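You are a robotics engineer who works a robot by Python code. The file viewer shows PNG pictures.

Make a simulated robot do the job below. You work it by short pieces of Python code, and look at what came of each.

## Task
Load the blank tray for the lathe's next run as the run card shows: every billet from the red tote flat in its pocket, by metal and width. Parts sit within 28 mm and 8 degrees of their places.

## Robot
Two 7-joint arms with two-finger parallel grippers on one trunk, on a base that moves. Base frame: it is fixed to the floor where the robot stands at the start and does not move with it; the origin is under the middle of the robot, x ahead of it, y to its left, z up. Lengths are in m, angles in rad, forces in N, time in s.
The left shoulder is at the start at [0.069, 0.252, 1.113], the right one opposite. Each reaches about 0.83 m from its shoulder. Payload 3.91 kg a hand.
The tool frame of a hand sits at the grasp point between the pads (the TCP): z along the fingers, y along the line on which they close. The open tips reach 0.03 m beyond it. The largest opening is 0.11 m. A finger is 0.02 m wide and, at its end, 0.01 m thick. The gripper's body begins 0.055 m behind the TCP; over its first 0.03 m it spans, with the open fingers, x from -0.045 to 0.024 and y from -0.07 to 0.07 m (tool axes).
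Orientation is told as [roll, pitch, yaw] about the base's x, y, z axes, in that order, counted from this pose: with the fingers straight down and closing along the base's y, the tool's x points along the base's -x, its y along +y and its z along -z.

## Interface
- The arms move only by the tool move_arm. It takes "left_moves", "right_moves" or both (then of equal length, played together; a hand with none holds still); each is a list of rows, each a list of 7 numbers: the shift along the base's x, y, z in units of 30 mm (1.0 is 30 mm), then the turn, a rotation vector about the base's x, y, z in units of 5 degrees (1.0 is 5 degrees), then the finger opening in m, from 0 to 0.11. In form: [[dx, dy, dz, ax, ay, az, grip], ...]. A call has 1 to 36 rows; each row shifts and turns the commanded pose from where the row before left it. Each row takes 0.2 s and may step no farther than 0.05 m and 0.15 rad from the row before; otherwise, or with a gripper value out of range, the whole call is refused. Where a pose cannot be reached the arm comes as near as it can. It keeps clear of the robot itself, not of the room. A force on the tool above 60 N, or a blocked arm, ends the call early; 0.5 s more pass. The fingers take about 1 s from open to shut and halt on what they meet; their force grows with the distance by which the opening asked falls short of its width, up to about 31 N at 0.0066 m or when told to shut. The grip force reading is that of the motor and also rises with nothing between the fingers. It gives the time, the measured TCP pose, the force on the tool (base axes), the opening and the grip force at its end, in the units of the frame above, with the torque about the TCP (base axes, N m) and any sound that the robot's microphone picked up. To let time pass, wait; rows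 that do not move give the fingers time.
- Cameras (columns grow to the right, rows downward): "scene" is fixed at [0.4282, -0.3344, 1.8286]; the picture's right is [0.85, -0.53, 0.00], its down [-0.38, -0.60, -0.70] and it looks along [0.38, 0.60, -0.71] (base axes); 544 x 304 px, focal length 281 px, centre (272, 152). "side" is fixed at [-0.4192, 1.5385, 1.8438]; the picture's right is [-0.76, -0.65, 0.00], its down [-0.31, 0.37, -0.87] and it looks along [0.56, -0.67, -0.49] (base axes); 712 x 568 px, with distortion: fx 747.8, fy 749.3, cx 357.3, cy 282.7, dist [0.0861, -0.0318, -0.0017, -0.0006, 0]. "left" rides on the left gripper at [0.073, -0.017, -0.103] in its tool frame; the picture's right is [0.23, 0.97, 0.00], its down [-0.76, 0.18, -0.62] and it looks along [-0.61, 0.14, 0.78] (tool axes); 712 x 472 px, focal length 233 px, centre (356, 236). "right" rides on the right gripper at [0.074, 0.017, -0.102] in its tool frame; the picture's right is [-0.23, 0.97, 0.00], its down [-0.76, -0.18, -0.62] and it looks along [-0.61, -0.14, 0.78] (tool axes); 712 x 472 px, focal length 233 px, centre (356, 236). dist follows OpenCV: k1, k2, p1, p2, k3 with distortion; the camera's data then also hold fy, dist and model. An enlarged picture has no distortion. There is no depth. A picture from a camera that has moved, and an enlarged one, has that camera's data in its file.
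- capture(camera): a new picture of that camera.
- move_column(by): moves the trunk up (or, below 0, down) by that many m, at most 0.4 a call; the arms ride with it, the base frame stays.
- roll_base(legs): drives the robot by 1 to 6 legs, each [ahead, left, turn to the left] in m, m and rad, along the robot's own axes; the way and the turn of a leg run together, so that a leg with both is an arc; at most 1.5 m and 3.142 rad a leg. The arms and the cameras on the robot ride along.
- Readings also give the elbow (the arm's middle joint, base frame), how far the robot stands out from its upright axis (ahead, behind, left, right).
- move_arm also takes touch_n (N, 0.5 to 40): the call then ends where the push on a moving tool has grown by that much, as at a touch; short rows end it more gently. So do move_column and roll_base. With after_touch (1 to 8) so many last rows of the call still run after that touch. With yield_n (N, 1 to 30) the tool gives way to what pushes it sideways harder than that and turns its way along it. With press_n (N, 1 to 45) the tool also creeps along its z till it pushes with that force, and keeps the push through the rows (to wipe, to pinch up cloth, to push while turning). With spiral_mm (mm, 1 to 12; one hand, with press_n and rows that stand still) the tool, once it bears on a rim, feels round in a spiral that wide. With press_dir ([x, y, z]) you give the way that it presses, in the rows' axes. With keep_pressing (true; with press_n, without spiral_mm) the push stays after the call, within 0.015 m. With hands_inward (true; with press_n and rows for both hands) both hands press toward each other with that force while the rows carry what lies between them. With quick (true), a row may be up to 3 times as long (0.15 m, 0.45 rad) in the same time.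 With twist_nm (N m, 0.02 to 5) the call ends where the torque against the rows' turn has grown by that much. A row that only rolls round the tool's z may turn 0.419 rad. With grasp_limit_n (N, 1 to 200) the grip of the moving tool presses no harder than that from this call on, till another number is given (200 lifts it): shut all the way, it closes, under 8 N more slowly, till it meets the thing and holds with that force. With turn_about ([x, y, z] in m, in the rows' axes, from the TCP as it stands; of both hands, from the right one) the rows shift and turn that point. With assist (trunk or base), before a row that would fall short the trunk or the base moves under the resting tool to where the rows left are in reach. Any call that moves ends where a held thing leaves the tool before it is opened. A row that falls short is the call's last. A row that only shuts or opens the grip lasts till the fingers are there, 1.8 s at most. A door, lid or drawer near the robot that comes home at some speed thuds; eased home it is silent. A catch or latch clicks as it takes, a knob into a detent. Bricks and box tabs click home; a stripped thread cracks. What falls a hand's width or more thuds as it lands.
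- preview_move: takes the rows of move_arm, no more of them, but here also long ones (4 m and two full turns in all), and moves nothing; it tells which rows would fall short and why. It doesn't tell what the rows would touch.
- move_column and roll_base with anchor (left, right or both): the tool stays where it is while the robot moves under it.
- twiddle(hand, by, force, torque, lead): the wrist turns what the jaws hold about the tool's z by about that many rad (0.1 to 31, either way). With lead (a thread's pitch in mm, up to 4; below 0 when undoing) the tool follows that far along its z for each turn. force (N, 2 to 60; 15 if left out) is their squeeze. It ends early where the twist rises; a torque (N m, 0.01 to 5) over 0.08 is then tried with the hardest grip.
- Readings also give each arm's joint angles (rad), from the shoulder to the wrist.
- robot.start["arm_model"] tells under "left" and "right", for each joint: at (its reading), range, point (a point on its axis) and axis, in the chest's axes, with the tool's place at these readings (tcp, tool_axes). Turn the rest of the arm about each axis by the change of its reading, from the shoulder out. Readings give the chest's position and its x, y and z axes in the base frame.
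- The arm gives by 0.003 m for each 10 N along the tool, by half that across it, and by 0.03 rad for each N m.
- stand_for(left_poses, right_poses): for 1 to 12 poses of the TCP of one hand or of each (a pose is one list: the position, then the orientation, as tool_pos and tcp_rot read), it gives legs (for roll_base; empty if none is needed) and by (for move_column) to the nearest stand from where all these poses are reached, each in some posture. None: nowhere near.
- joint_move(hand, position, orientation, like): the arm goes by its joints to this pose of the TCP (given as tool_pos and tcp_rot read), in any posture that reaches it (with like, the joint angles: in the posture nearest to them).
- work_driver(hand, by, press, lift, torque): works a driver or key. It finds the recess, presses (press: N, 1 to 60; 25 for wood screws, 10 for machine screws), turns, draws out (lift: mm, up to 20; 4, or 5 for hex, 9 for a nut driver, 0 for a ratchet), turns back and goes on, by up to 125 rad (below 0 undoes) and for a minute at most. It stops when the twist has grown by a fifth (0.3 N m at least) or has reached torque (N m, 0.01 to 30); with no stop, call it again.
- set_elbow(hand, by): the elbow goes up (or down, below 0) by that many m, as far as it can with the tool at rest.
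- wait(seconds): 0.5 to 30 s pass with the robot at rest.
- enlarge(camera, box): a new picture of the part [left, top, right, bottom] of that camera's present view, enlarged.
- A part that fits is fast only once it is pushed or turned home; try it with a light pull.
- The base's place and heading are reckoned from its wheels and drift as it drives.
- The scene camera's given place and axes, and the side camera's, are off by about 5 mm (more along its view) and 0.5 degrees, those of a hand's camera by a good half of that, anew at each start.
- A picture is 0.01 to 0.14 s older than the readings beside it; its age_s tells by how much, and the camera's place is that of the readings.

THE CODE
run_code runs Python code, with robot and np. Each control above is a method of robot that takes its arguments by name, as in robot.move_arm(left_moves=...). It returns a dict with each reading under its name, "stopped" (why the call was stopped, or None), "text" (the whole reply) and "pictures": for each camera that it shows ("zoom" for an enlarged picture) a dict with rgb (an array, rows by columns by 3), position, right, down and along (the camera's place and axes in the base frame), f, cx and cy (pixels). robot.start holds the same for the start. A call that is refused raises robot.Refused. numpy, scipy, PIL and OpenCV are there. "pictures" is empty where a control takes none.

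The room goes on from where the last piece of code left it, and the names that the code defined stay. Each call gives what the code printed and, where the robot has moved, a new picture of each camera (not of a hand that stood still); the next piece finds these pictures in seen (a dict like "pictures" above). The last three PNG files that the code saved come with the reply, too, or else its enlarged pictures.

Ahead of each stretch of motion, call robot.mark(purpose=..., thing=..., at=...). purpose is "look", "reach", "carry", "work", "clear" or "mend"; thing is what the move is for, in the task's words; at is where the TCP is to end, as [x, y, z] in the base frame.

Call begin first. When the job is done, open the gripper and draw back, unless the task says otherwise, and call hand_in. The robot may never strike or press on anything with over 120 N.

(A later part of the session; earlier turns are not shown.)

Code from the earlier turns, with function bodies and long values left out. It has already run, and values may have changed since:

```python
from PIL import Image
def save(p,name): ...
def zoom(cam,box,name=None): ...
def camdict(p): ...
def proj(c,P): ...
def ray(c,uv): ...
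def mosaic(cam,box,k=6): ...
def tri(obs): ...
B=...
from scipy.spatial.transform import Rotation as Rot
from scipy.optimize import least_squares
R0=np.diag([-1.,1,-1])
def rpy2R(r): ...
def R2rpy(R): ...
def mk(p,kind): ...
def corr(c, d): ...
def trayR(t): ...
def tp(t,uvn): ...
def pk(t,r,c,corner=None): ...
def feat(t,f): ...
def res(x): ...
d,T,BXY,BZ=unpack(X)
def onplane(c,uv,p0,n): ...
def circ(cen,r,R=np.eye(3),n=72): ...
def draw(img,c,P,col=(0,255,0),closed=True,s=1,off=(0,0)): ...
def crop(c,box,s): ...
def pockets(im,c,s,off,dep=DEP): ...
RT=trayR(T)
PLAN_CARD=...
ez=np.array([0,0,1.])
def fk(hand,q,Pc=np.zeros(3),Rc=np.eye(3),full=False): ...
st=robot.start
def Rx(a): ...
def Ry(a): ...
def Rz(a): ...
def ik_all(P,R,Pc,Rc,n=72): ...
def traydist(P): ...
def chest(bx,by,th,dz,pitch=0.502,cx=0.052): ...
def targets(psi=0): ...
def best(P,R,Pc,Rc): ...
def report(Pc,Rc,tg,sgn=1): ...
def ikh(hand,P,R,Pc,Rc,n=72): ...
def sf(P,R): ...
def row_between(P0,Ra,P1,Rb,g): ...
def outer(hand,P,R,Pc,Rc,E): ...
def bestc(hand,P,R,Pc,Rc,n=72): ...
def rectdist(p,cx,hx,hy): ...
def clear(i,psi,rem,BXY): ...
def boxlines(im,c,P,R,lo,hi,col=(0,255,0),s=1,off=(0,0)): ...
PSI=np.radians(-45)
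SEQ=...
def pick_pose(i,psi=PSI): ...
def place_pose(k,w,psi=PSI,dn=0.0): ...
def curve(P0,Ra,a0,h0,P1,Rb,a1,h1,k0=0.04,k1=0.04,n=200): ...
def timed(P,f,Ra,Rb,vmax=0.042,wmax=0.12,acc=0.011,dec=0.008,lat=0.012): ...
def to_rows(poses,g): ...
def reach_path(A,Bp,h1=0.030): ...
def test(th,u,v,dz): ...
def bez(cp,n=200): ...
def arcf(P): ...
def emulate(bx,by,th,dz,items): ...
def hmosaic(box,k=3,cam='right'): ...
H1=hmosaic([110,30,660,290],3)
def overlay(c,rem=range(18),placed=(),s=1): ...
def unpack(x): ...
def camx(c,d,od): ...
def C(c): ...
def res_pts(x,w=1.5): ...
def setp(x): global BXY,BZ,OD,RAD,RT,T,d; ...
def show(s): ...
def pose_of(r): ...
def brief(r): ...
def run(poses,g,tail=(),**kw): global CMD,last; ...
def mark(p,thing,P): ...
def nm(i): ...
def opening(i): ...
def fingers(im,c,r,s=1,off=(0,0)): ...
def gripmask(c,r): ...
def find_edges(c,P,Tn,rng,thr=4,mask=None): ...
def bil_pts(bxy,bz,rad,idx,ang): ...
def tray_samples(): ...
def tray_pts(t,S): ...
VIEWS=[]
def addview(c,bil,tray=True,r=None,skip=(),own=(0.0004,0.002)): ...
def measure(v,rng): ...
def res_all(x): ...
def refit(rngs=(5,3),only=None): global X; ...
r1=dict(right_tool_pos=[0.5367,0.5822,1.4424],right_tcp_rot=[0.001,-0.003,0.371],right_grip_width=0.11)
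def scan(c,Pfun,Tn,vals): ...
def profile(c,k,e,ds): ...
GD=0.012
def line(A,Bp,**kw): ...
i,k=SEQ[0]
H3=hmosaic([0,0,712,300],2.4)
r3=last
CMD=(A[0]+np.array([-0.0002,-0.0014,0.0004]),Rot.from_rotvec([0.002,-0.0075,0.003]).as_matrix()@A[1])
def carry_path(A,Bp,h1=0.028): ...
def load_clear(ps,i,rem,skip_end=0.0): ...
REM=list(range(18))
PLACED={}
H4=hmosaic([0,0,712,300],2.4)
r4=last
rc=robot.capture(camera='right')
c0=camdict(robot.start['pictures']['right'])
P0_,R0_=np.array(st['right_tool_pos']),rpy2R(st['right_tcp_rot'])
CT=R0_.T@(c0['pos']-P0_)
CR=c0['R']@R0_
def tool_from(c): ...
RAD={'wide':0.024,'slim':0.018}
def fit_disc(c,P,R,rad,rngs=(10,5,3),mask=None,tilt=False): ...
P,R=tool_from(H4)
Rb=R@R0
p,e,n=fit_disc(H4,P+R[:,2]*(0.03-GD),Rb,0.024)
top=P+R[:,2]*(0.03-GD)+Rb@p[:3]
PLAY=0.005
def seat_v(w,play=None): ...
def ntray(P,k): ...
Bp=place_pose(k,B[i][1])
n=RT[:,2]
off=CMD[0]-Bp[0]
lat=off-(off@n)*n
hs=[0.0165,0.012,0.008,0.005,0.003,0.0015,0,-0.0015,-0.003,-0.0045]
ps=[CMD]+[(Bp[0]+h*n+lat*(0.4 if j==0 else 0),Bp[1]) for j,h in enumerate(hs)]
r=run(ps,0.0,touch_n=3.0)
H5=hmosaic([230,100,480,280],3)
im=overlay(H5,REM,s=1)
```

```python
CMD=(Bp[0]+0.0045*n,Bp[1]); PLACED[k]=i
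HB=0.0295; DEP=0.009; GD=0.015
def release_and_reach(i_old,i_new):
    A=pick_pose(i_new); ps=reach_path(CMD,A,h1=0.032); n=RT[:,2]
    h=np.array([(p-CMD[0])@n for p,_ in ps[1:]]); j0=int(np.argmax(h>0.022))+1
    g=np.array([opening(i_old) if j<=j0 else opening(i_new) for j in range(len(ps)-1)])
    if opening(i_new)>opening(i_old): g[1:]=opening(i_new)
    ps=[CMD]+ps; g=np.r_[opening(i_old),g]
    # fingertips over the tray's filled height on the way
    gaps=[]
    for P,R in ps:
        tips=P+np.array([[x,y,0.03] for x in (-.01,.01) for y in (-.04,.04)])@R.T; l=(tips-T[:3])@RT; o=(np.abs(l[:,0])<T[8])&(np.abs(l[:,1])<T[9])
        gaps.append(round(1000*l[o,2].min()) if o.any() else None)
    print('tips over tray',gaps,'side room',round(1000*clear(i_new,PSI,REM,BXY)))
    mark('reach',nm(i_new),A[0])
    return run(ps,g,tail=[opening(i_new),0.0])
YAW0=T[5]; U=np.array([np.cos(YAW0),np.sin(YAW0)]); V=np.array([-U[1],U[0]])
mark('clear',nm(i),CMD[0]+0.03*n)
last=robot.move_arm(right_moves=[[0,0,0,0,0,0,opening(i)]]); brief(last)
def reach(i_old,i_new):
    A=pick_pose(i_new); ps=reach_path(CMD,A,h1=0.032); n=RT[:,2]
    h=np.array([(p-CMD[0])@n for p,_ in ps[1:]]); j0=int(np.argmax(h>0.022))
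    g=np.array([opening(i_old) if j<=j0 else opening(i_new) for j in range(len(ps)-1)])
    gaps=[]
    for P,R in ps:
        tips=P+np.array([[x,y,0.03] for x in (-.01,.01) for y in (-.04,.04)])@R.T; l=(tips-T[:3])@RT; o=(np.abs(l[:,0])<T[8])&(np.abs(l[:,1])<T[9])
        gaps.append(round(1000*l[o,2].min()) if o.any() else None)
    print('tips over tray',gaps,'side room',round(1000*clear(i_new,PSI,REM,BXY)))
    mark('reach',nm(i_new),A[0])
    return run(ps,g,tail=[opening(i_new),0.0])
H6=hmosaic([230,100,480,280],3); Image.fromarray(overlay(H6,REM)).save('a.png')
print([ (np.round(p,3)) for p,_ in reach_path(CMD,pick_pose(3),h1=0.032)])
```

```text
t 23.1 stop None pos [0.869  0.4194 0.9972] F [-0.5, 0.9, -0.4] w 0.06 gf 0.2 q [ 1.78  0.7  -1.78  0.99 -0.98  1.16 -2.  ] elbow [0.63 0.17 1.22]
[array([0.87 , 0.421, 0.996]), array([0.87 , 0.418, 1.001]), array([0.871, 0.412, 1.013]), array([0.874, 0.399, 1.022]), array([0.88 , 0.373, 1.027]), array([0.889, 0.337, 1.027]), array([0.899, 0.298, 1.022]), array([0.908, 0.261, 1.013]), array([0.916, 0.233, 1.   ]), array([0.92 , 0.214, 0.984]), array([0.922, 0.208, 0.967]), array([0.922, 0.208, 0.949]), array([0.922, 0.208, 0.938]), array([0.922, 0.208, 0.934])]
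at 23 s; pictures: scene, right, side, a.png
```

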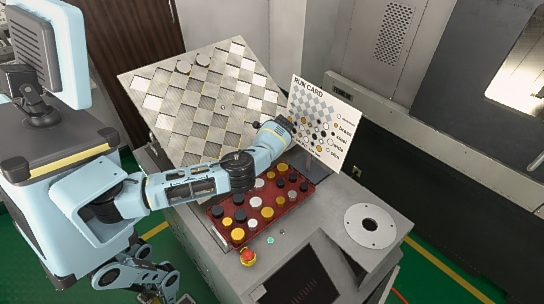

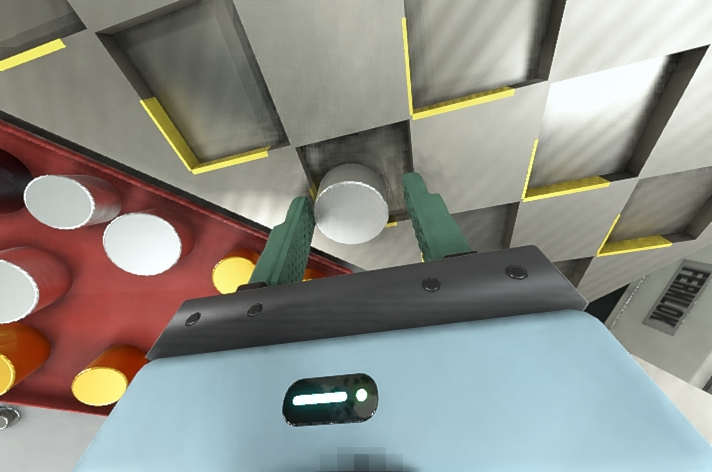

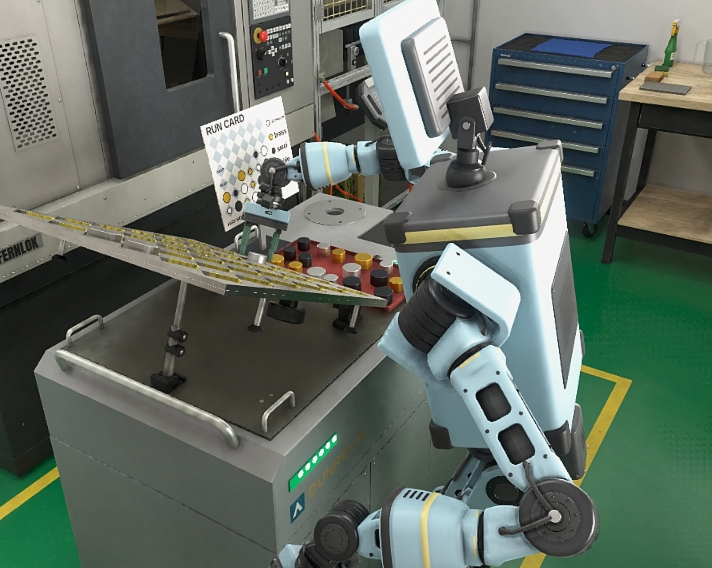

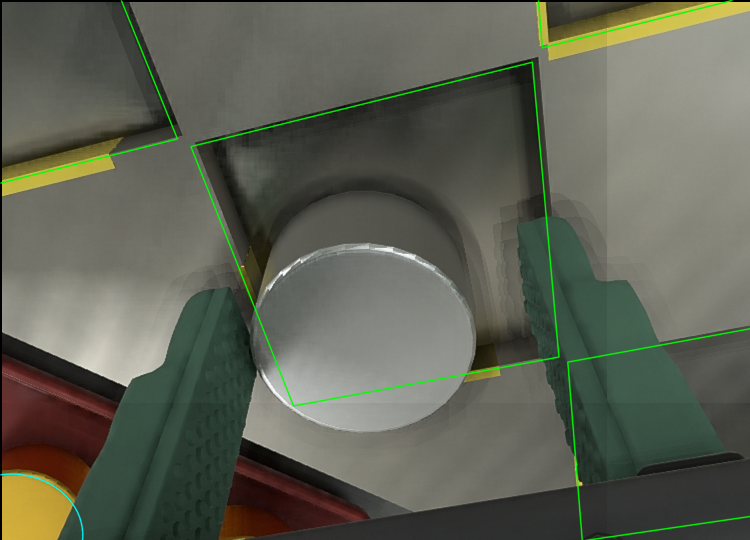

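```python
def rel_open(i): return 2*(RAD[B[i][1]]+0.010)
def reach_path(A,Bp,h1=0.034):
    n=trayR(T)[:,2]; D=np.linalg.norm(Bp[0]-A[0])
    return timed(*curve(A[0],A[1],n,0.024,Bp[0],Bp[1],ez,h1,k0=0.025+0.06*D,k1=0.035+0.10*D),A[1],Bp[1])
def reach(i_old,i_new,let_go=True):
    A=pick_pose(i_new); ps=reach_path(CMD,A); n=RT[:,2]
    h=np.array([(p-CMD[0])@n for p,_ in ps[1:]]); j0=int(np.argmax(h>0.022))
    g=np.array([rel_open(i_old) if j<=j0 else opening(i_new) for j in range(len(ps)-1)])
    gaps=[]
    for P,R in ps:
        tips=P+np.array([[x,y,0.03] for x in (-.01,.01) for y in (-.04,.04)])@R.T; l=(tips-T[:3])@RT; o=(np.abs(l[:,0])<T[8])&(np.abs(l[:,1])<T[9])
        gaps.append(round(1000*l[o,2].min()) if o.any() else None)
    print('tips over tray',[x for x in gaps if x is not None],'side room',round(1000*clear(i_new,PSI,REM,BXY)))
    mark('reach',nm(i_new),A[0])
    return run(ps,g,tail=[opening(i_new),0.0])
i_old=i; i,k=SEQ[1]
reach(i_old,i)
H7=hmosaic([100,0,612,300],2.4); r7=last; im=overlay(H7,REM); Image.fromarray(im).save('a.png')
G7=mk(zoom('side',[225,195,343,289],'b'),'side')
```

```text
tips over tray [8, 14, 29, 43, 59, 74] side room 21
t 27.0 stop None pos [0.9226 0.2075 0.9356] F [0.6, 0.2, 0.0] w 0.035 gf 30.5 q [ 1.71  0.69 -1.89  0.57 -1.28  1.31 -2.29] elbow [0.63 0.17 1.2 ]
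    rows 15 measured - aim (mm) [ 0.7 -0.5  1.6] rad [-0.     0.003 -0.004]
at 27 s; pictures: scene, right, side, a.png, b.png
```

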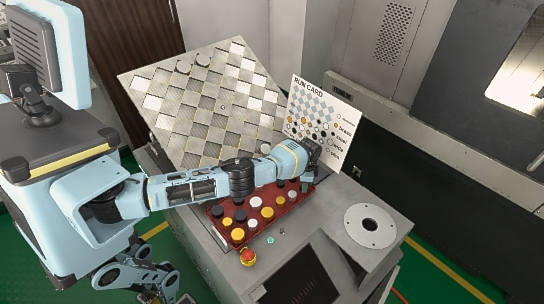

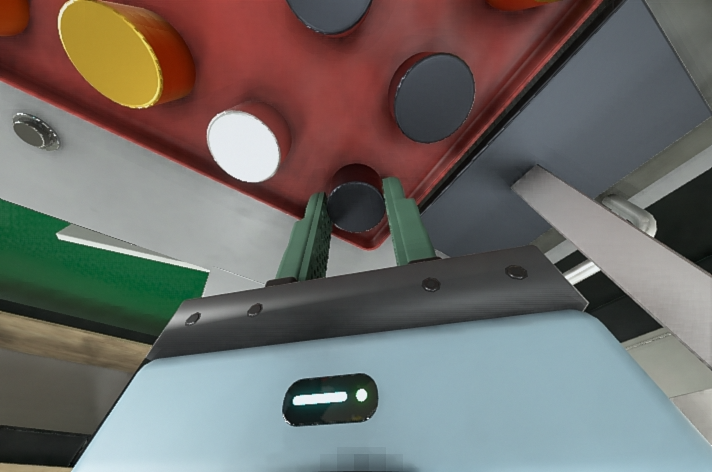

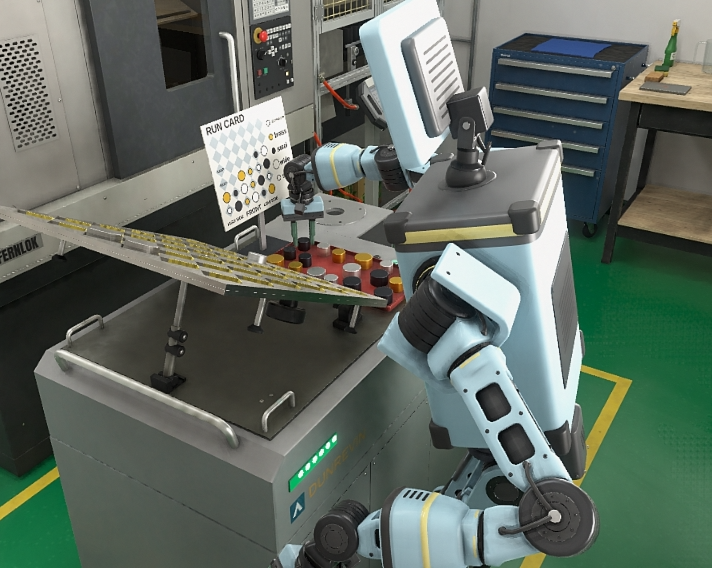

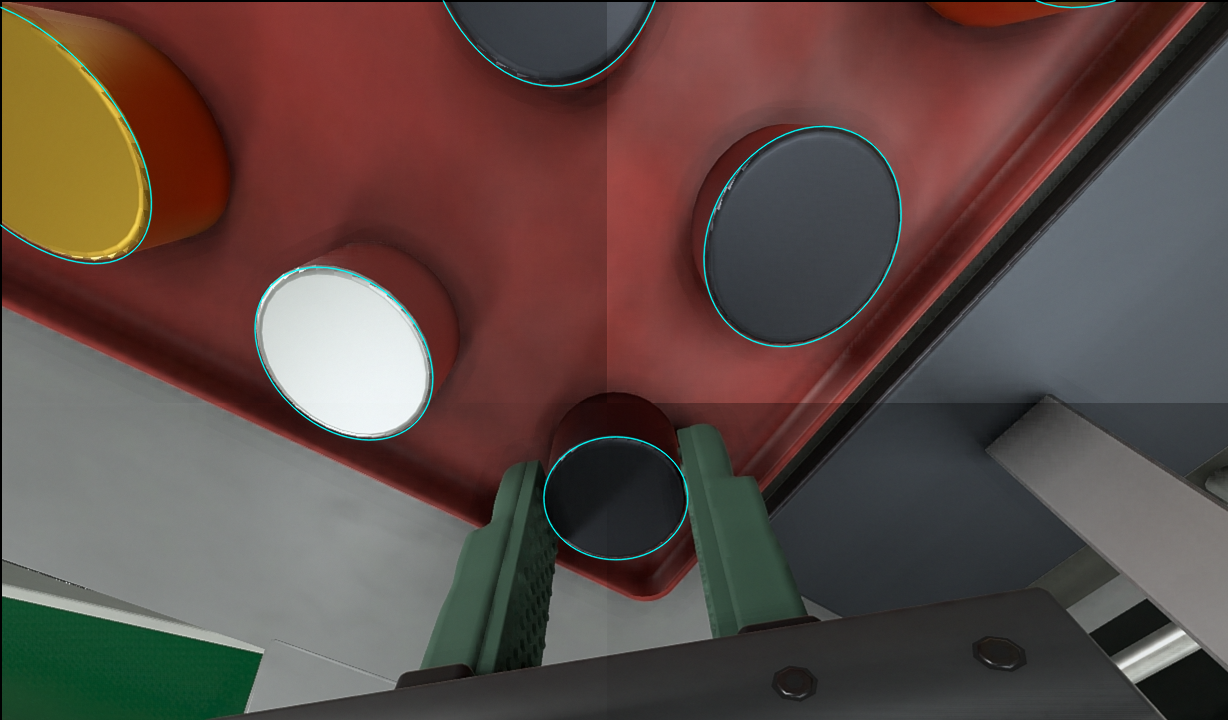

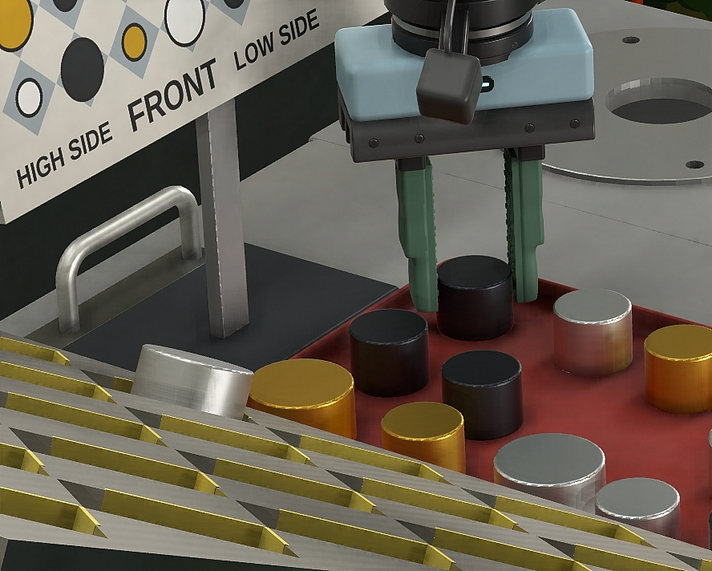

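```python
PLAY=0.004
def carry_path(A,Bp,h1=0.036):
    n=trayR(T)[:,2]; D=np.linalg.norm(Bp[0]-A[0])
    P,f=curve(A[0],A[1],ez,0.042,Bp[0],Bp[1],n,h1,k0=0.04+0.10*D,k1=0.022+0.06*D)
    return timed(P,f,A[1],Bp[1],dec=0.006)
def gaps_carry(ps,i):
    obs=[(pk(T,*kk)+[0,seat_v(B[j][1],0),0],RAD[B[j][1]]) for kk,j in PLACED.items()]+[(pk(T,r,0),0.034) for r in (2,3)]
    g1=g2=g3=9
    for a,b in zip(ps[:-1],ps[1:]):
        for s in (0,.33,.66):
            P=a[0]+s*(b[0]-a[0]); R=a[1]
            rim=circ(P+R[:,2]*(0.03-GD+HB),RAD[B[i][1]],R,24); l=(rim-T[:3])@RT
            over=(np.abs(l[:,0])<T[8]+.005)&(np.abs(l[:,1])<T[9]+.005)
            if over.any() and np.linalg.norm(P-ps[-1][0])>0.035: g1=min(g1,l[over,2].min())
            for c,r in obs: g2=min(g2,np.maximum(np.linalg.norm(l[:,:2]-c[:2],axis=1)-r,l[:,2]-0.021).min())
            for j in REM:
                if j!=i: g3=min(g3,np.maximum(np.linalg.norm(rim[:,:2]-BXY[j],axis=1)-RAD[B[j][1]],rim[:,2]-BZ).min())
    return [round(1000*g) for g in (g1,g2,g3)]
def carry(i,k,dn=0.0):
    assert B[i][:2]==PLAN_CARD[k] and k not in PLACED
    assert abs(last['right_grip_width']-(2*RAD[B[i][1]]-0.001))<0.002, 'grip width'
    Bp=place_pose(k,B[i][1],dn=dn); ps=carry_path(CMD,Bp); g=gaps_carry(ps,i); print('carry',i,k,'gaps: tray, placed, tote',g); assert min(g)>=7
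    mark('carry',nm(i),Bp[0])
    r=run(ps,0.0); REM.remove(i); print('    in pocket',ntray(pose_of(r)[0],k).round(1),'aim',ntray(Bp[0],k).round(1),'F uvn',(np.array(r['right_force'])@RT).round(1))
    return r
def let_go(i,k):
    global last
    mark('clear',nm(i),CMD[0]); last=robot.move_arm(right_moves=[[0,0,0,0,0,0,rel_open(i)]]); PLACED[k]=i
    assert last['stopped'] is None, last['text']
carry(i,k)
H8=hmosaic([230,100,480,280],3); Image.fromarray(overlay(H8,REM)).save('a.png')
G8=mk(zoom('side',[185,195,303,289],'b'),'side')
```

```text
carry 3 (3, 4) gaps: tray, placed, tote [27, 32, 26]
t 30.7 stop None pos [0.8581 0.4998 1.0367] F [-0.1, 0.2, -2.4] w 0.035 gf 31.0 q [ 1.83  0.56 -1.74  0.99 -1.03  1.17 -1.84] elbow [0.64 0.21 1.24]
    rows 17 measured - aim (mm) [ 0.8  1.  -0.4] rad [ 0.003 -0.    -0.003]
    in pocket [  0.9 -16.2  34.8] aim [ -0.  -16.8  35.5] F uvn [-0.1 -1.  -2.2]
at 31 s; pictures: scene, right, side, a.png, b.png
```

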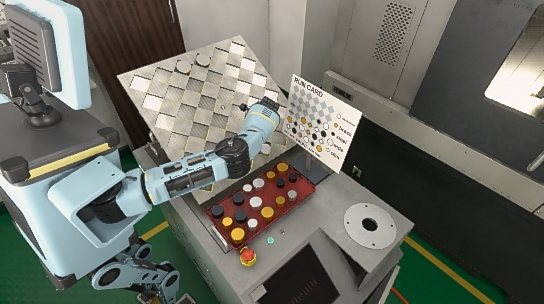

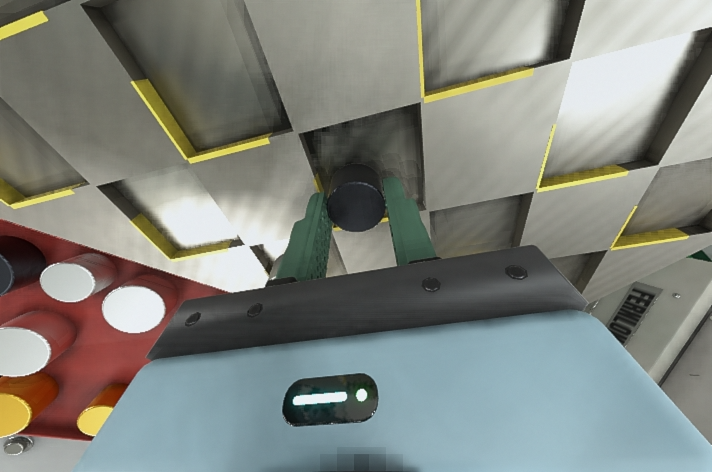

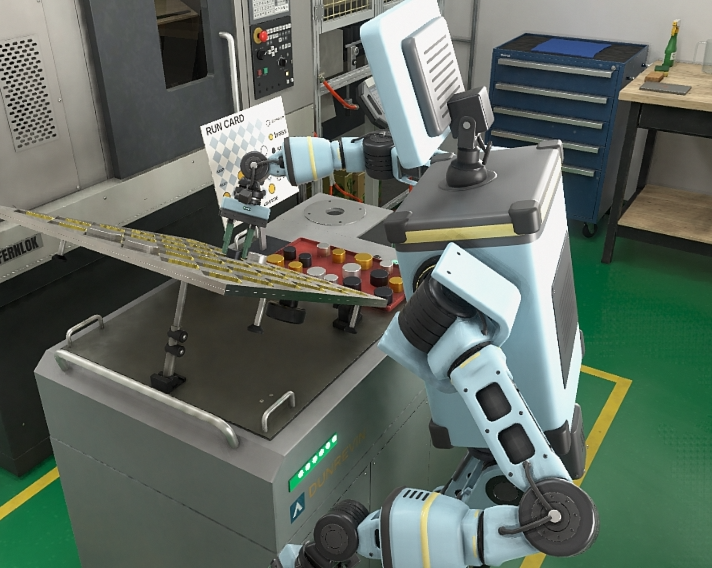

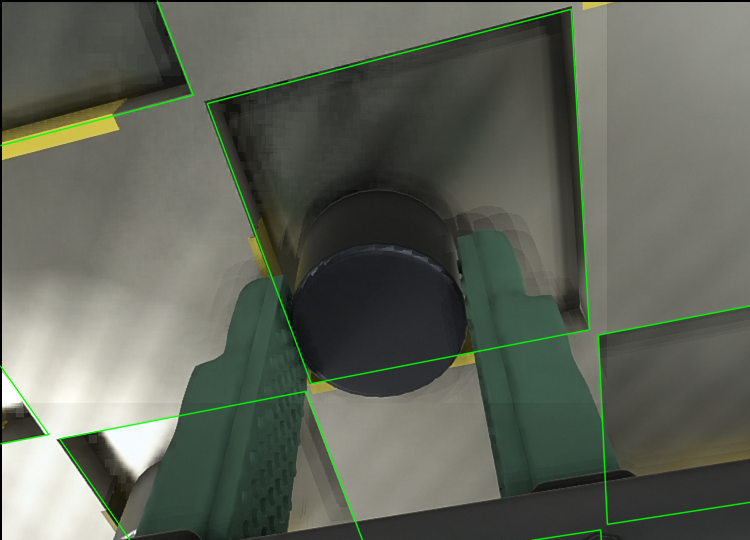

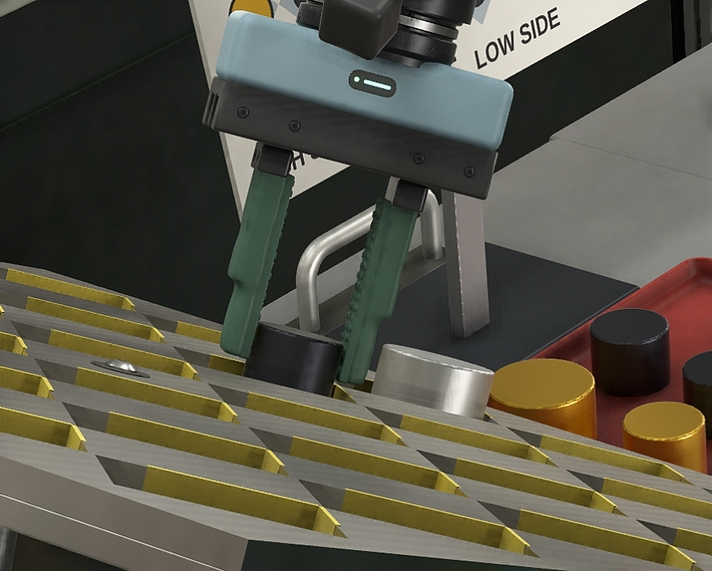

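```python
def cycle(n_,dn=-0.001):
    io,ko=SEQ[n_-1]; i,k=SEQ[n_]
    if ko not in PLACED: let_go(io,ko)
    r=reach(io,i); assert r['stopped'] is None and np.linalg.norm(r['right_force'])<8
    r=carry(i,k,dn); assert r['stopped'] is None and np.linalg.norm(r['right_force'])<12
cycle(2)
H9=hmosaic([230,100,480,280],3); Image.fromarray(overlay(H9,REM)).save('a.png')
G9=mk(zoom('side',[150,185,300,305],'b'),'side')
```

```text
tips over tray [5, 10, 24, 36, 46, 52, 52, 48, 39] side room 13
t 35.2 stop None pos [0.9002 0.3397 0.9336] F [0.2, 0.6, -0.8] w 0.0477 gf 31.0 q [ 1.77  0.56 -1.97  0.77 -1.28  1.26 -1.97] elbow [0.63 0.21 1.21]
    rows 15 measured - aim (mm) [-1.2  1.2 -0.4] rad [ 0.001  0.006 -0.003]
carry 0 (2, 2) gaps: tray, placed, tote [29, 20, 24]
t 39.5 stop None pos [0.7326 0.6611 1.1357] F [0.3, -0.4, -4.2] w 0.0477 gf 31.4 q [ 2.04  0.34 -1.75  1.26 -1.09  1.09 -1.31] elbow [0.63 0.28 1.3 ]
    rows 20 measured - aim (mm) [ 0.6 -0.3 -0.9] rad [-0.002  0.001  0.001]
    in pocket [ 0.5 -9.  33.9] aim [ 0.  -8.3 34.5] F uvn [ 0.2 -2.4 -3.5]
at 40 s; pictures: scene, right, side, a.png, b.png
```

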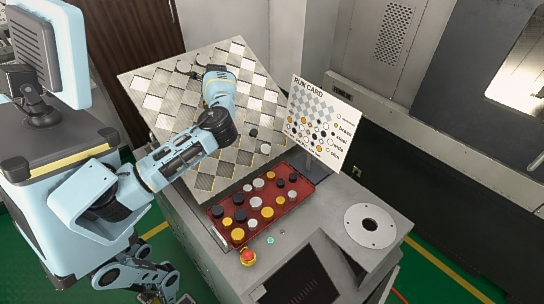

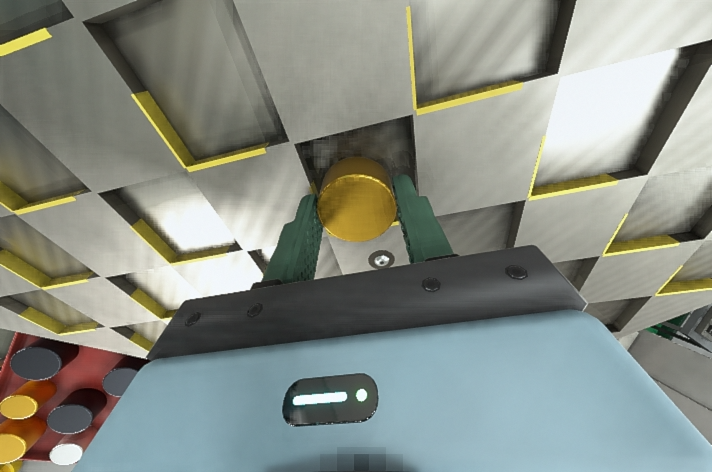

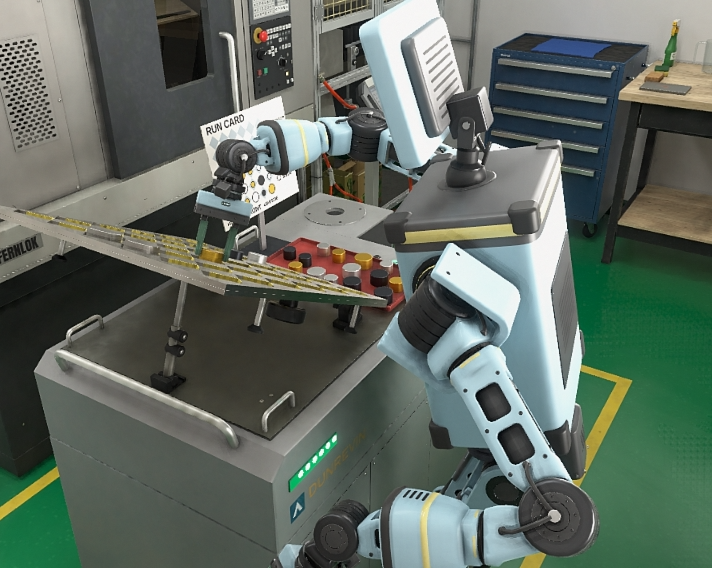

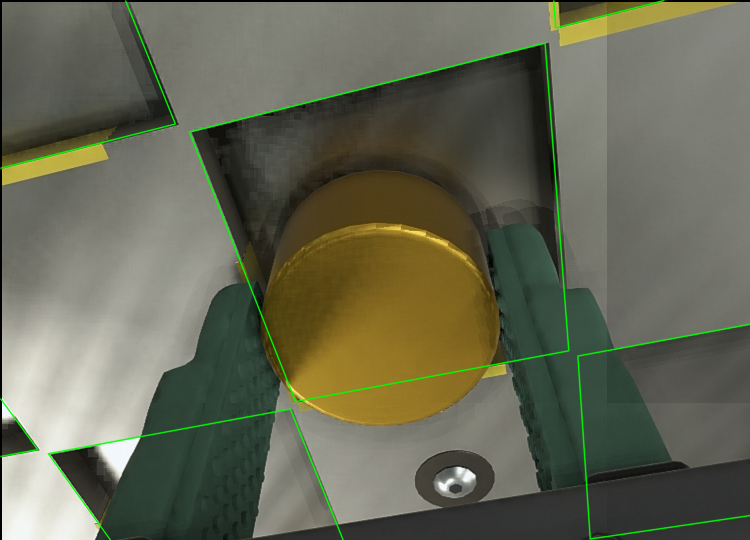

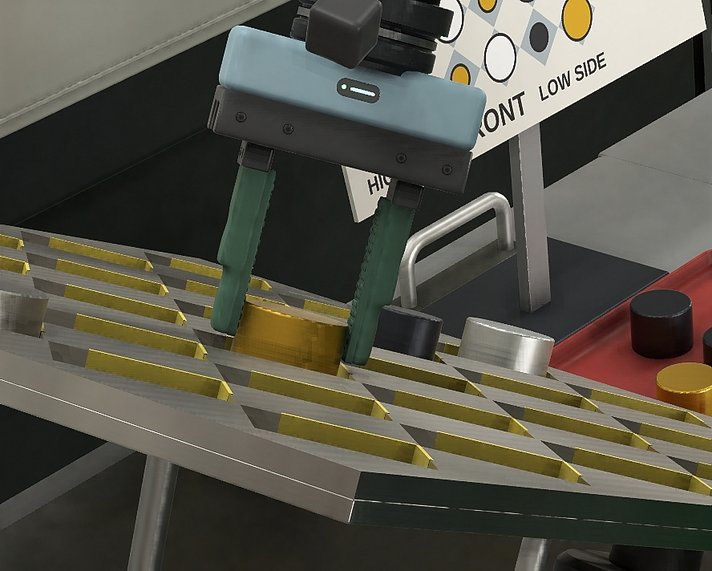

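```python
i,k=SEQ[2]
def disc_in_tray(c,k,w,n0=0.0205,v0=None,rngs=(10,5,3),tilt=False):
    v0=seat_v(w,0) if v0 is None else v0
    p,e,n=fit_disc(c,tp(T,pk(T,*k)+[0,v0,n0])[0],RT,RAD[w],rngs=rngs,tilt=tilt); return ((p[:3]+[0,v0,n0])*1000).round(1),np.degrees(p[3:]).round(1),round(e,2),n
print('before',disc_in_tray(H9,k,'wide',v0=seat_v('wide')))
Ga=mk(zoom('side',[170,215,250,279]),'side')
let_go(i,k); brief(last)
H10=hmosaic([230,100,480,280],3); print('after',disc_in_tray(H10,k,'wide'))
Gb=mk(zoom('side',[170,215,250,279]),'side')
Image.fromarray(np.hstack([Ga['rgb'],Gb['rgb']])).save('a.png')
print('first',disc_in_tray(H5,(3,5),'wide',v0=-0.007),disc_in_tray(H6,(3,5),'wide'),'second',disc_in_tray(H8,(3,4),'slim',v0=seat_v('slim')))
```

```text
before (array([ 1. , -9.3, 20.1]), array([ 0., -0.]), np.float64(0.26), np.int64(72))
t 40.2 stop None pos [0.7327 0.6613 1.1357] F [1.0, 0.5, -1.5] w 0.0683 gf 0.1 q [ 2.04  0.34 -1.75  1.26 -1.09  1.09 -1.31] elbow [0.63 0.28 1.3 ]
after (array([  0.5, -13.6,  18.2]), array([ 0., -0.]), np.float64(0.35), np.int64(71))
first (array([-0. , -6.3, 19. ]), array([-0., -0.]), np.float64(0.34), np.int64(72)) (array([  0.5, -13.3,  17.2]), array([ 0., -0.]), np.float64(0.33), np.int64(70)) second (array([ -0.4, -15.6,  18.8]), array([-0., -0.]), np.float64(0.39), np.int64(71))
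at 40 s; pictures: scene, right, side, a.png
```

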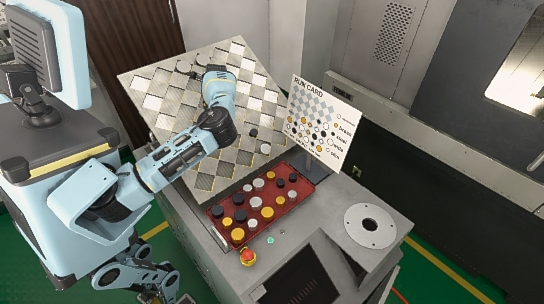

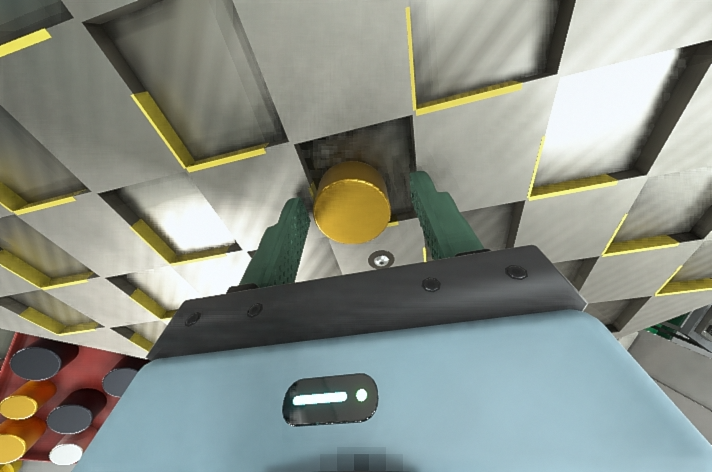

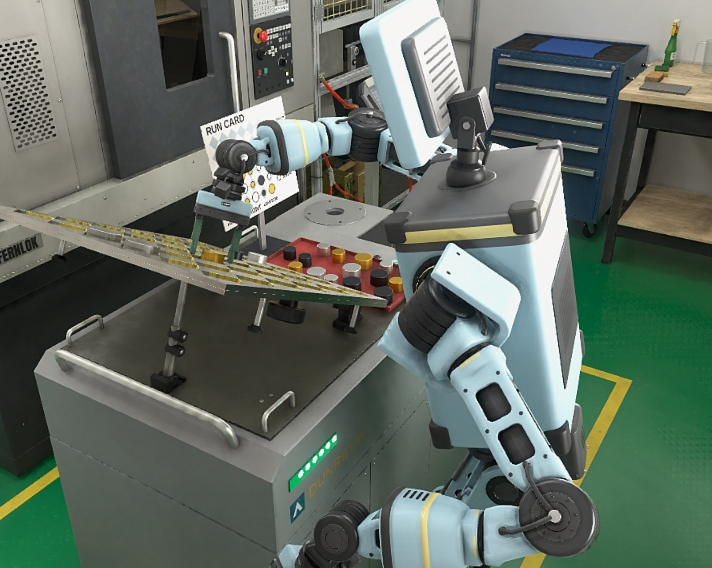

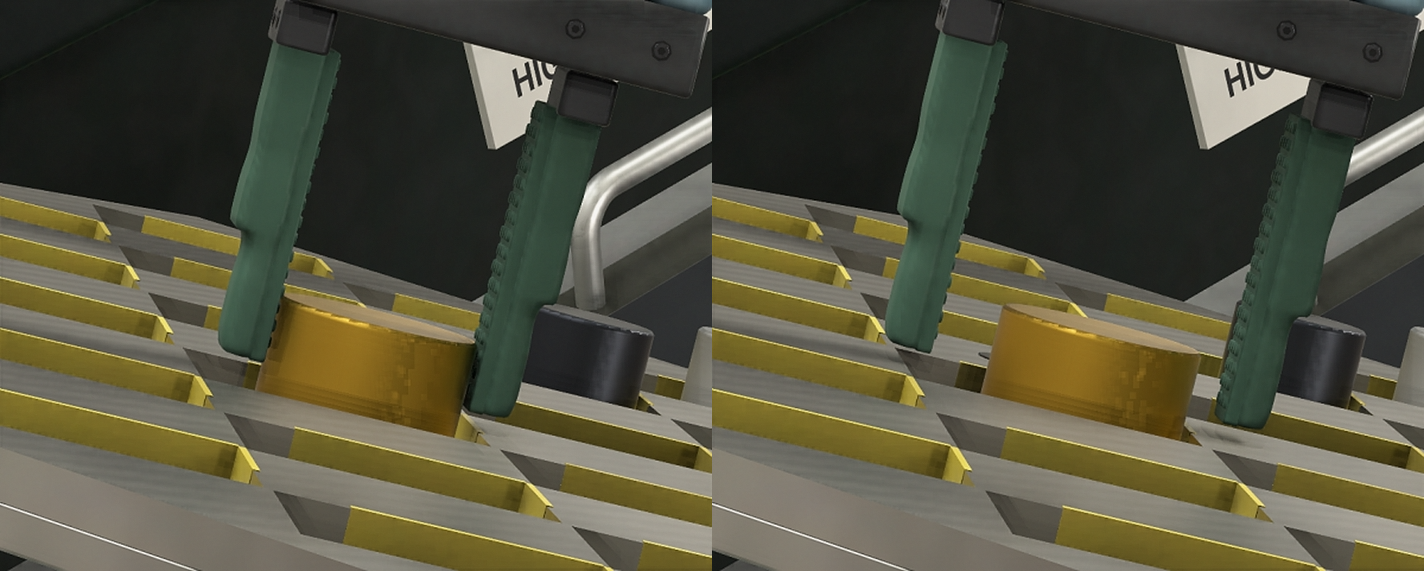

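```python
HB=0.028; DEP=0.010; GD=0.014
cycle(3,dn=-0.0003)
cycle(4,dn=-0.0003)
H=hmosaic([230,100,480,280],3); Image.fromarray(overlay(H,REM)).save('a.png'); print(disc_in_tray(H,SEQ[4][1],'slim',n0=0.018,v0=seat_v('slim')))
zoom('side',[150,185,300,305],'b');
```

```text
tips over tray [4, 9, 23, 35, 45, 54, 60, 63, 64, 63, 60, 55, 48, 39] side room 16
t 44.6 stop None pos [0.8362 0.33   0.9342] F [0.0, -0.4, 1.2] w 0.0354 gf 31.2 q [ 1.9   0.77 -2.08  1.28 -1.37  1.17 -1.7 ] elbow [0.62 0.14 1.24]
    rows 20 measured - aim (mm) [ 1.   2.  -0.8] rad [-0.003  0.002 -0.001]
carry 1 (2, 3) gaps: tray, placed, tote [29, 29, 19]
t 48.5 stop None pos [0.7473 0.5684 1.0828] F [-0.1, 0.0, -2.9] w 0.0353 gf 31.1 q [ 2.01  0.6  -1.83  1.48 -1.11  1.01 -1.39] elbow [0.63 0.2  1.28]
    rows 17 measured - aim (mm) [ 0.9 -1.  -0.9] rad [ 0.002  0.004 -0.001]
    in pocket [  0.7 -18.2  33.5] aim [ -0.  -16.8  33.7] F uvn [-0.1 -1.4 -2.5]
tips over tray [4, 9, 23, 36, 49, 62, 75, 84, 92, 98, 102] side room 17
t 53.7 stop None pos [0.8563 0.1965 0.938 ] F [0.0, -1.0, 0.5] w 0.0347 gf 31.3 q [ 1.87  0.98 -2.05  1.18 -1.36  1.19 -1.99] elbow [0.59 0.08 1.23]
    rows 20 measured - aim (mm) [ 0.7 -1.   3. ] rad [ 0.001 -0.001 -0.003]
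carry 8 (2, 4) gaps: tray, placed, tote [26, 51, 20]
t 57.3 stop None pos [0.7603 0.4828 1.0383] F [0.1, -3.2, 5.2] w 0.0347 gf 30.7 q [ 1.93  0.8  -1.86  1.57 -1.13  0.98 -1.53] elbow [0.62 0.14 1.26]
    rows 17 measured - aim (mm) [ 0.5 -1.6  2.7] rad [-0.003  0.001 -0.002]
    in pocket [  0.3 -16.9  36.8] aim [  0.  -16.8  33.7] F uvn [-0.4 -0.2  6.1]
(array([  0.2, -14.9,  18.6]), array([ 0., -0.]), np.float64(0.43), np.int64(72))
at 57 s; pictures: scene, right, side, a.png, b.png
```

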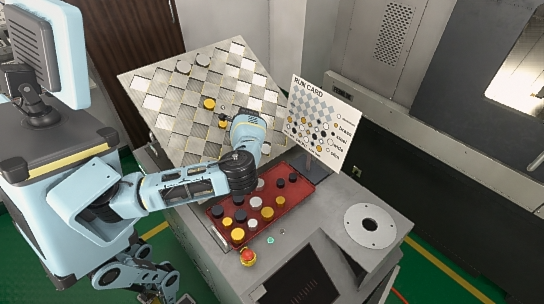

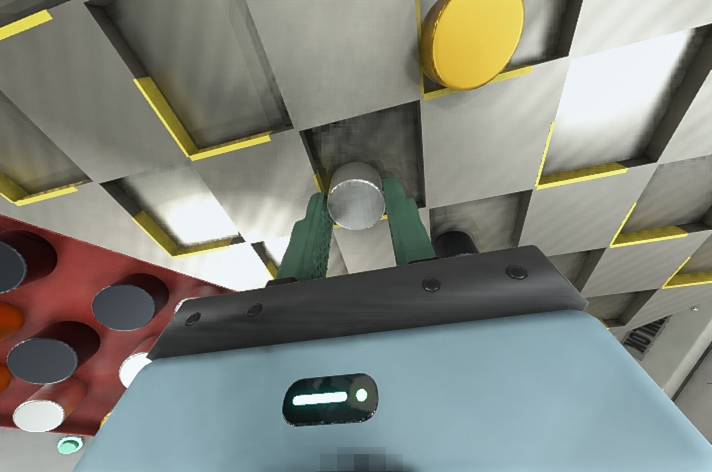

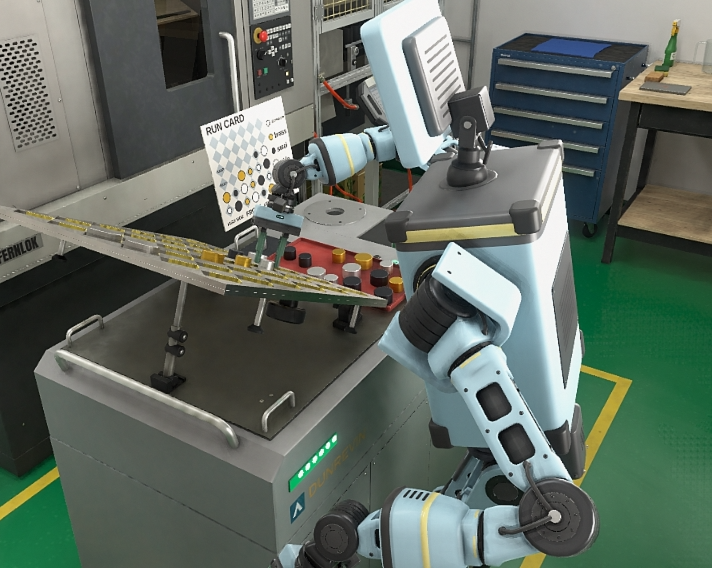

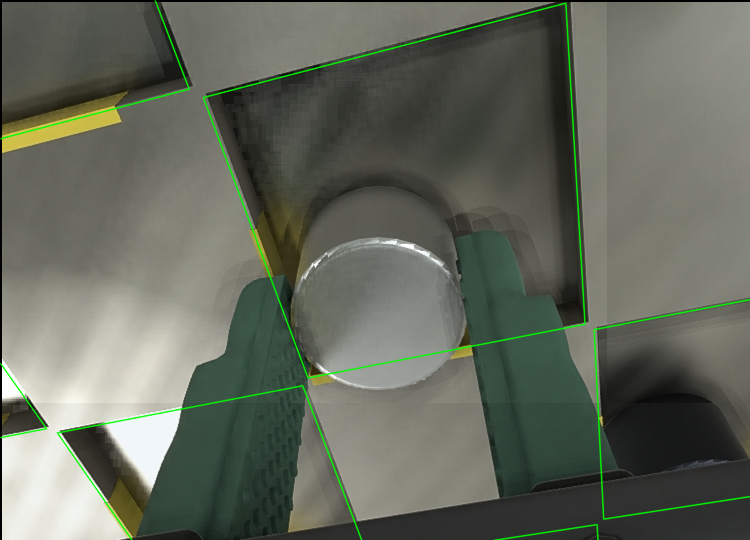

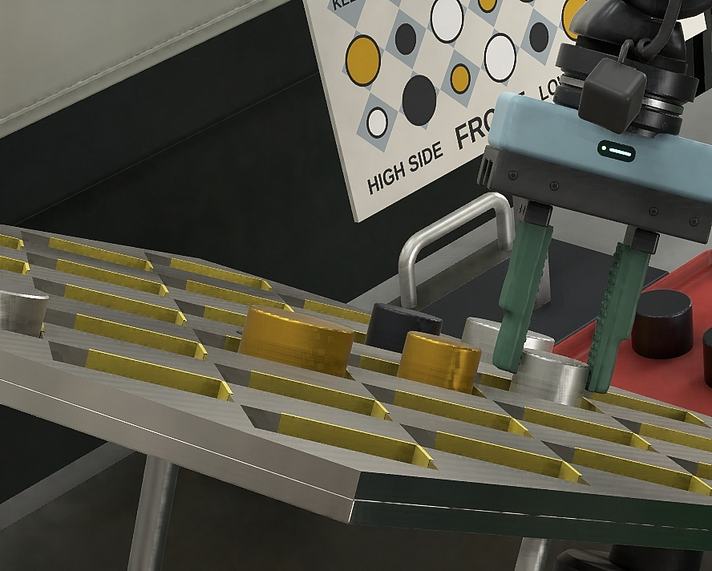

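```python
CT=np.array([0.074,0.0168,-0.1023])
def best_pose():
    c=camdict(robot.capture(camera='right')['pictures']['right']); P,R=tool_from(c); m=pose_of(last); return (P+m[0])/2,m[1]
def carry(i,k,dn=0.0):
    assert B[i][:2]==PLAN_CARD[k] and k not in PLACED
    assert abs(last['right_grip_width']-(2*RAD[B[i][1]]-0.001))<0.002, 'grip width'
    A=pick_pose(i); e=A[1].T@(best_pose()[0]-A[0]); e[1]=0; print('    grip offset in tool axes',(e*1000).round(1))
    Bp=place_pose(k,B[i][1],dn=dn); Bp=(Bp[0]+Bp[1]@(0.7*e),Bp[1]); ps=carry_path(CMD,Bp); g=gaps_carry(ps,i); print('carry',i,k,'gaps: tray, placed, tote',g); assert min(g)>=7
    mark('carry',nm(i),Bp[0])
    r=run(ps,0.0); REM.remove(i); print('    in pocket',ntray(best_pose()[0],k).round(1),'aim',ntray(Bp[0],k).round(1),'F uvn',(np.array(r['right_force'])@RT).round(1))
    return r
cycle(5,dn=-0.0003)
H=hmosaic([230,100,480,280],3); Image.fromarray(overlay(H,REM)).save('a.png'); print(disc_in_tray(H,SEQ[5][1],'wide',n0=0.018,v0=seat_v('wide')))
```

```text
tips over tray [4, 9, 22, 34, 44, 51, 55, 54, 48, 40] side room 4
t 62.4 stop None pos [0.6622 0.2969 0.9339] F [0.8, -0.2, 0.4] w 0.0476 gf 30.7 q [ 2.01  1.14 -2.18  2.07 -1.7   1.16 -1.21] elbow [0.56 0.04 1.25]
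    rows 16 measured - aim (mm) [-2.   0.3 -1.1] rad [-0.     0.001 -0.006]
    grip offset in tool axes [1.6 0.  0.9]
carry 10 (2, 5) gaps: tray, placed, tote [29, 42, 15]
t 65.6 stop None pos [0.7691 0.4066 0.9921] F [0.4, 0.5, -4.0] w 0.0476 gf 31.3 q [ 1.87  0.96 -1.91  1.57 -1.1   0.95 -1.73] elbow [0.6  0.09 1.24]
    rows 14 measured - aim (mm) [-1.9 -0.9  0.6] rad [0.002 0.002 0.002]
    in pocket [-1.6 -7.4 33.7] aim [-0.8 -7.5 33.1] F uvn [ 0.5 -1.6 -3.7]
(array([-0.1, -8.2, 17.7]), array([-0.,  0.]), np.float64(0.49), np.int64(70))
at 66 s; pictures: scene, right, side, a.png
```

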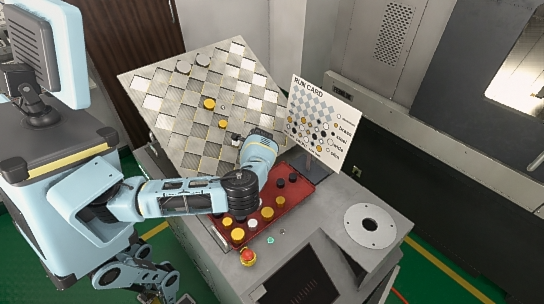

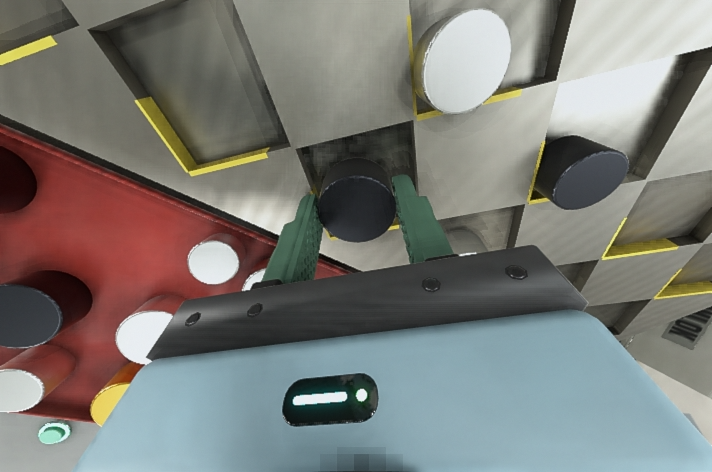

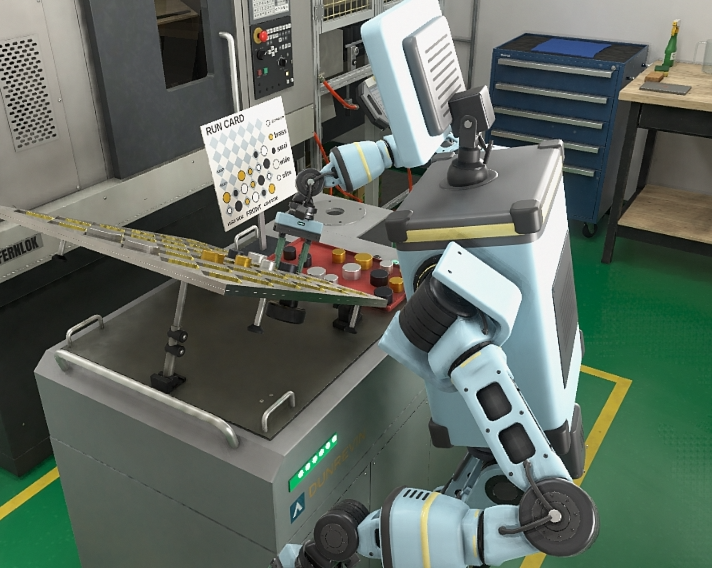

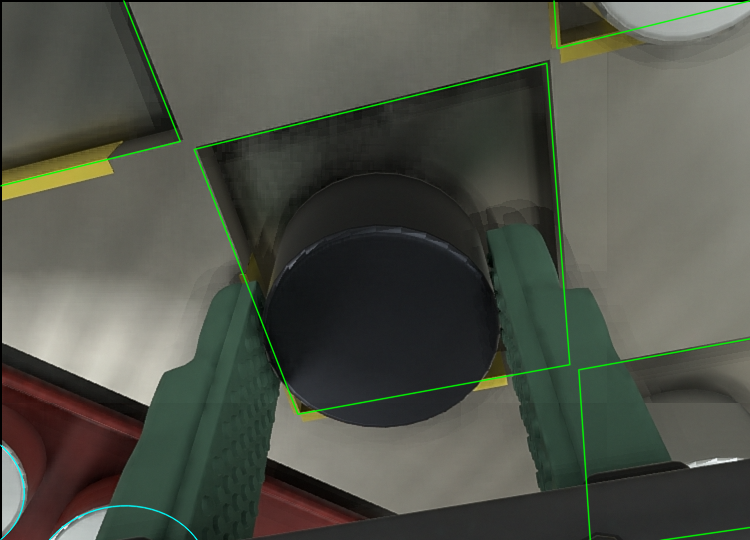

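```python
rem=list(REM)
for i_,k_ in SEQ[6:]:
    print(i_,round(1000*clear(i_,PSI,rem,BXY)),end='; '); rem.remove(i_)
print()
def tote_check():
    c=mk(zoom('side',[265,225,405,320]),'side'); c['pre']=True; Image.fromarray(overlay(c,REM,s=2)).save('b.png')
cycle(6,dn=-0.0005)
H=hmosaic([150,60,560,300],2.4); Image.fromarray(overlay(H,REM)).save('a.png'); print(disc_in_tray(H,SEQ[6][1],'wide',n0=0.018,v0=seat_v('wide')))
c=mosaic('scene',[195,150,325,260]); c.update(kind='scene',pre=True); Image.fromarray(overlay(c,REM)).save('b.png')
```

```text
12 15; 2 22; 5 13; 9 41; 14 16; 6 9; 16 16; 13 13; 15 15; 11 50; 4 50; 17 50; 
tips over tray [3, 8, 22, 35, 50, 66, 80] side room 15
t 70.2 stop None pos [0.7263 0.1791 0.9354] F [0.3, -0.8, -0.9] w 0.047 gf 31.1 q [ 2.01  1.34 -2.16  1.8  -1.61  1.19 -1.68] elbow [ 0.51 -0.01  1.24]
    rows 16 measured - aim (mm) [-1.   1.1  0.4] rad [ 0.002  0.004 -0.004]
    grip offset in tool axes [0.7 0.  0.4]
carry 12 (1, 0) gaps: tray, placed, tote [24, 41, 18]
t 75.8 stop None pos [0.608  0.8164 1.2317] F [0.1, -1.2, -3.4] w 0.047 gf 31.4 q [ 2.18 -0.13 -1.64  0.94 -1.06  1.2  -1.08] elbow [0.56 0.43 1.35]
    rows 27 measured - aim (mm) [ 0.5 -0.7 -0.2] rad [-0.002 -0.003  0.003]
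    in pocket [ 1.  -8.2 33.1] aim [-0.4 -7.9 33.2] F uvn [-0.1 -2.7 -2.4]
(array([ 1.5, -8. , 17.5]), array([ 0., -0.]), np.float64(0.34), np.int64(72))
at 76 s; pictures: scene, right, side, a.png, b.png
```

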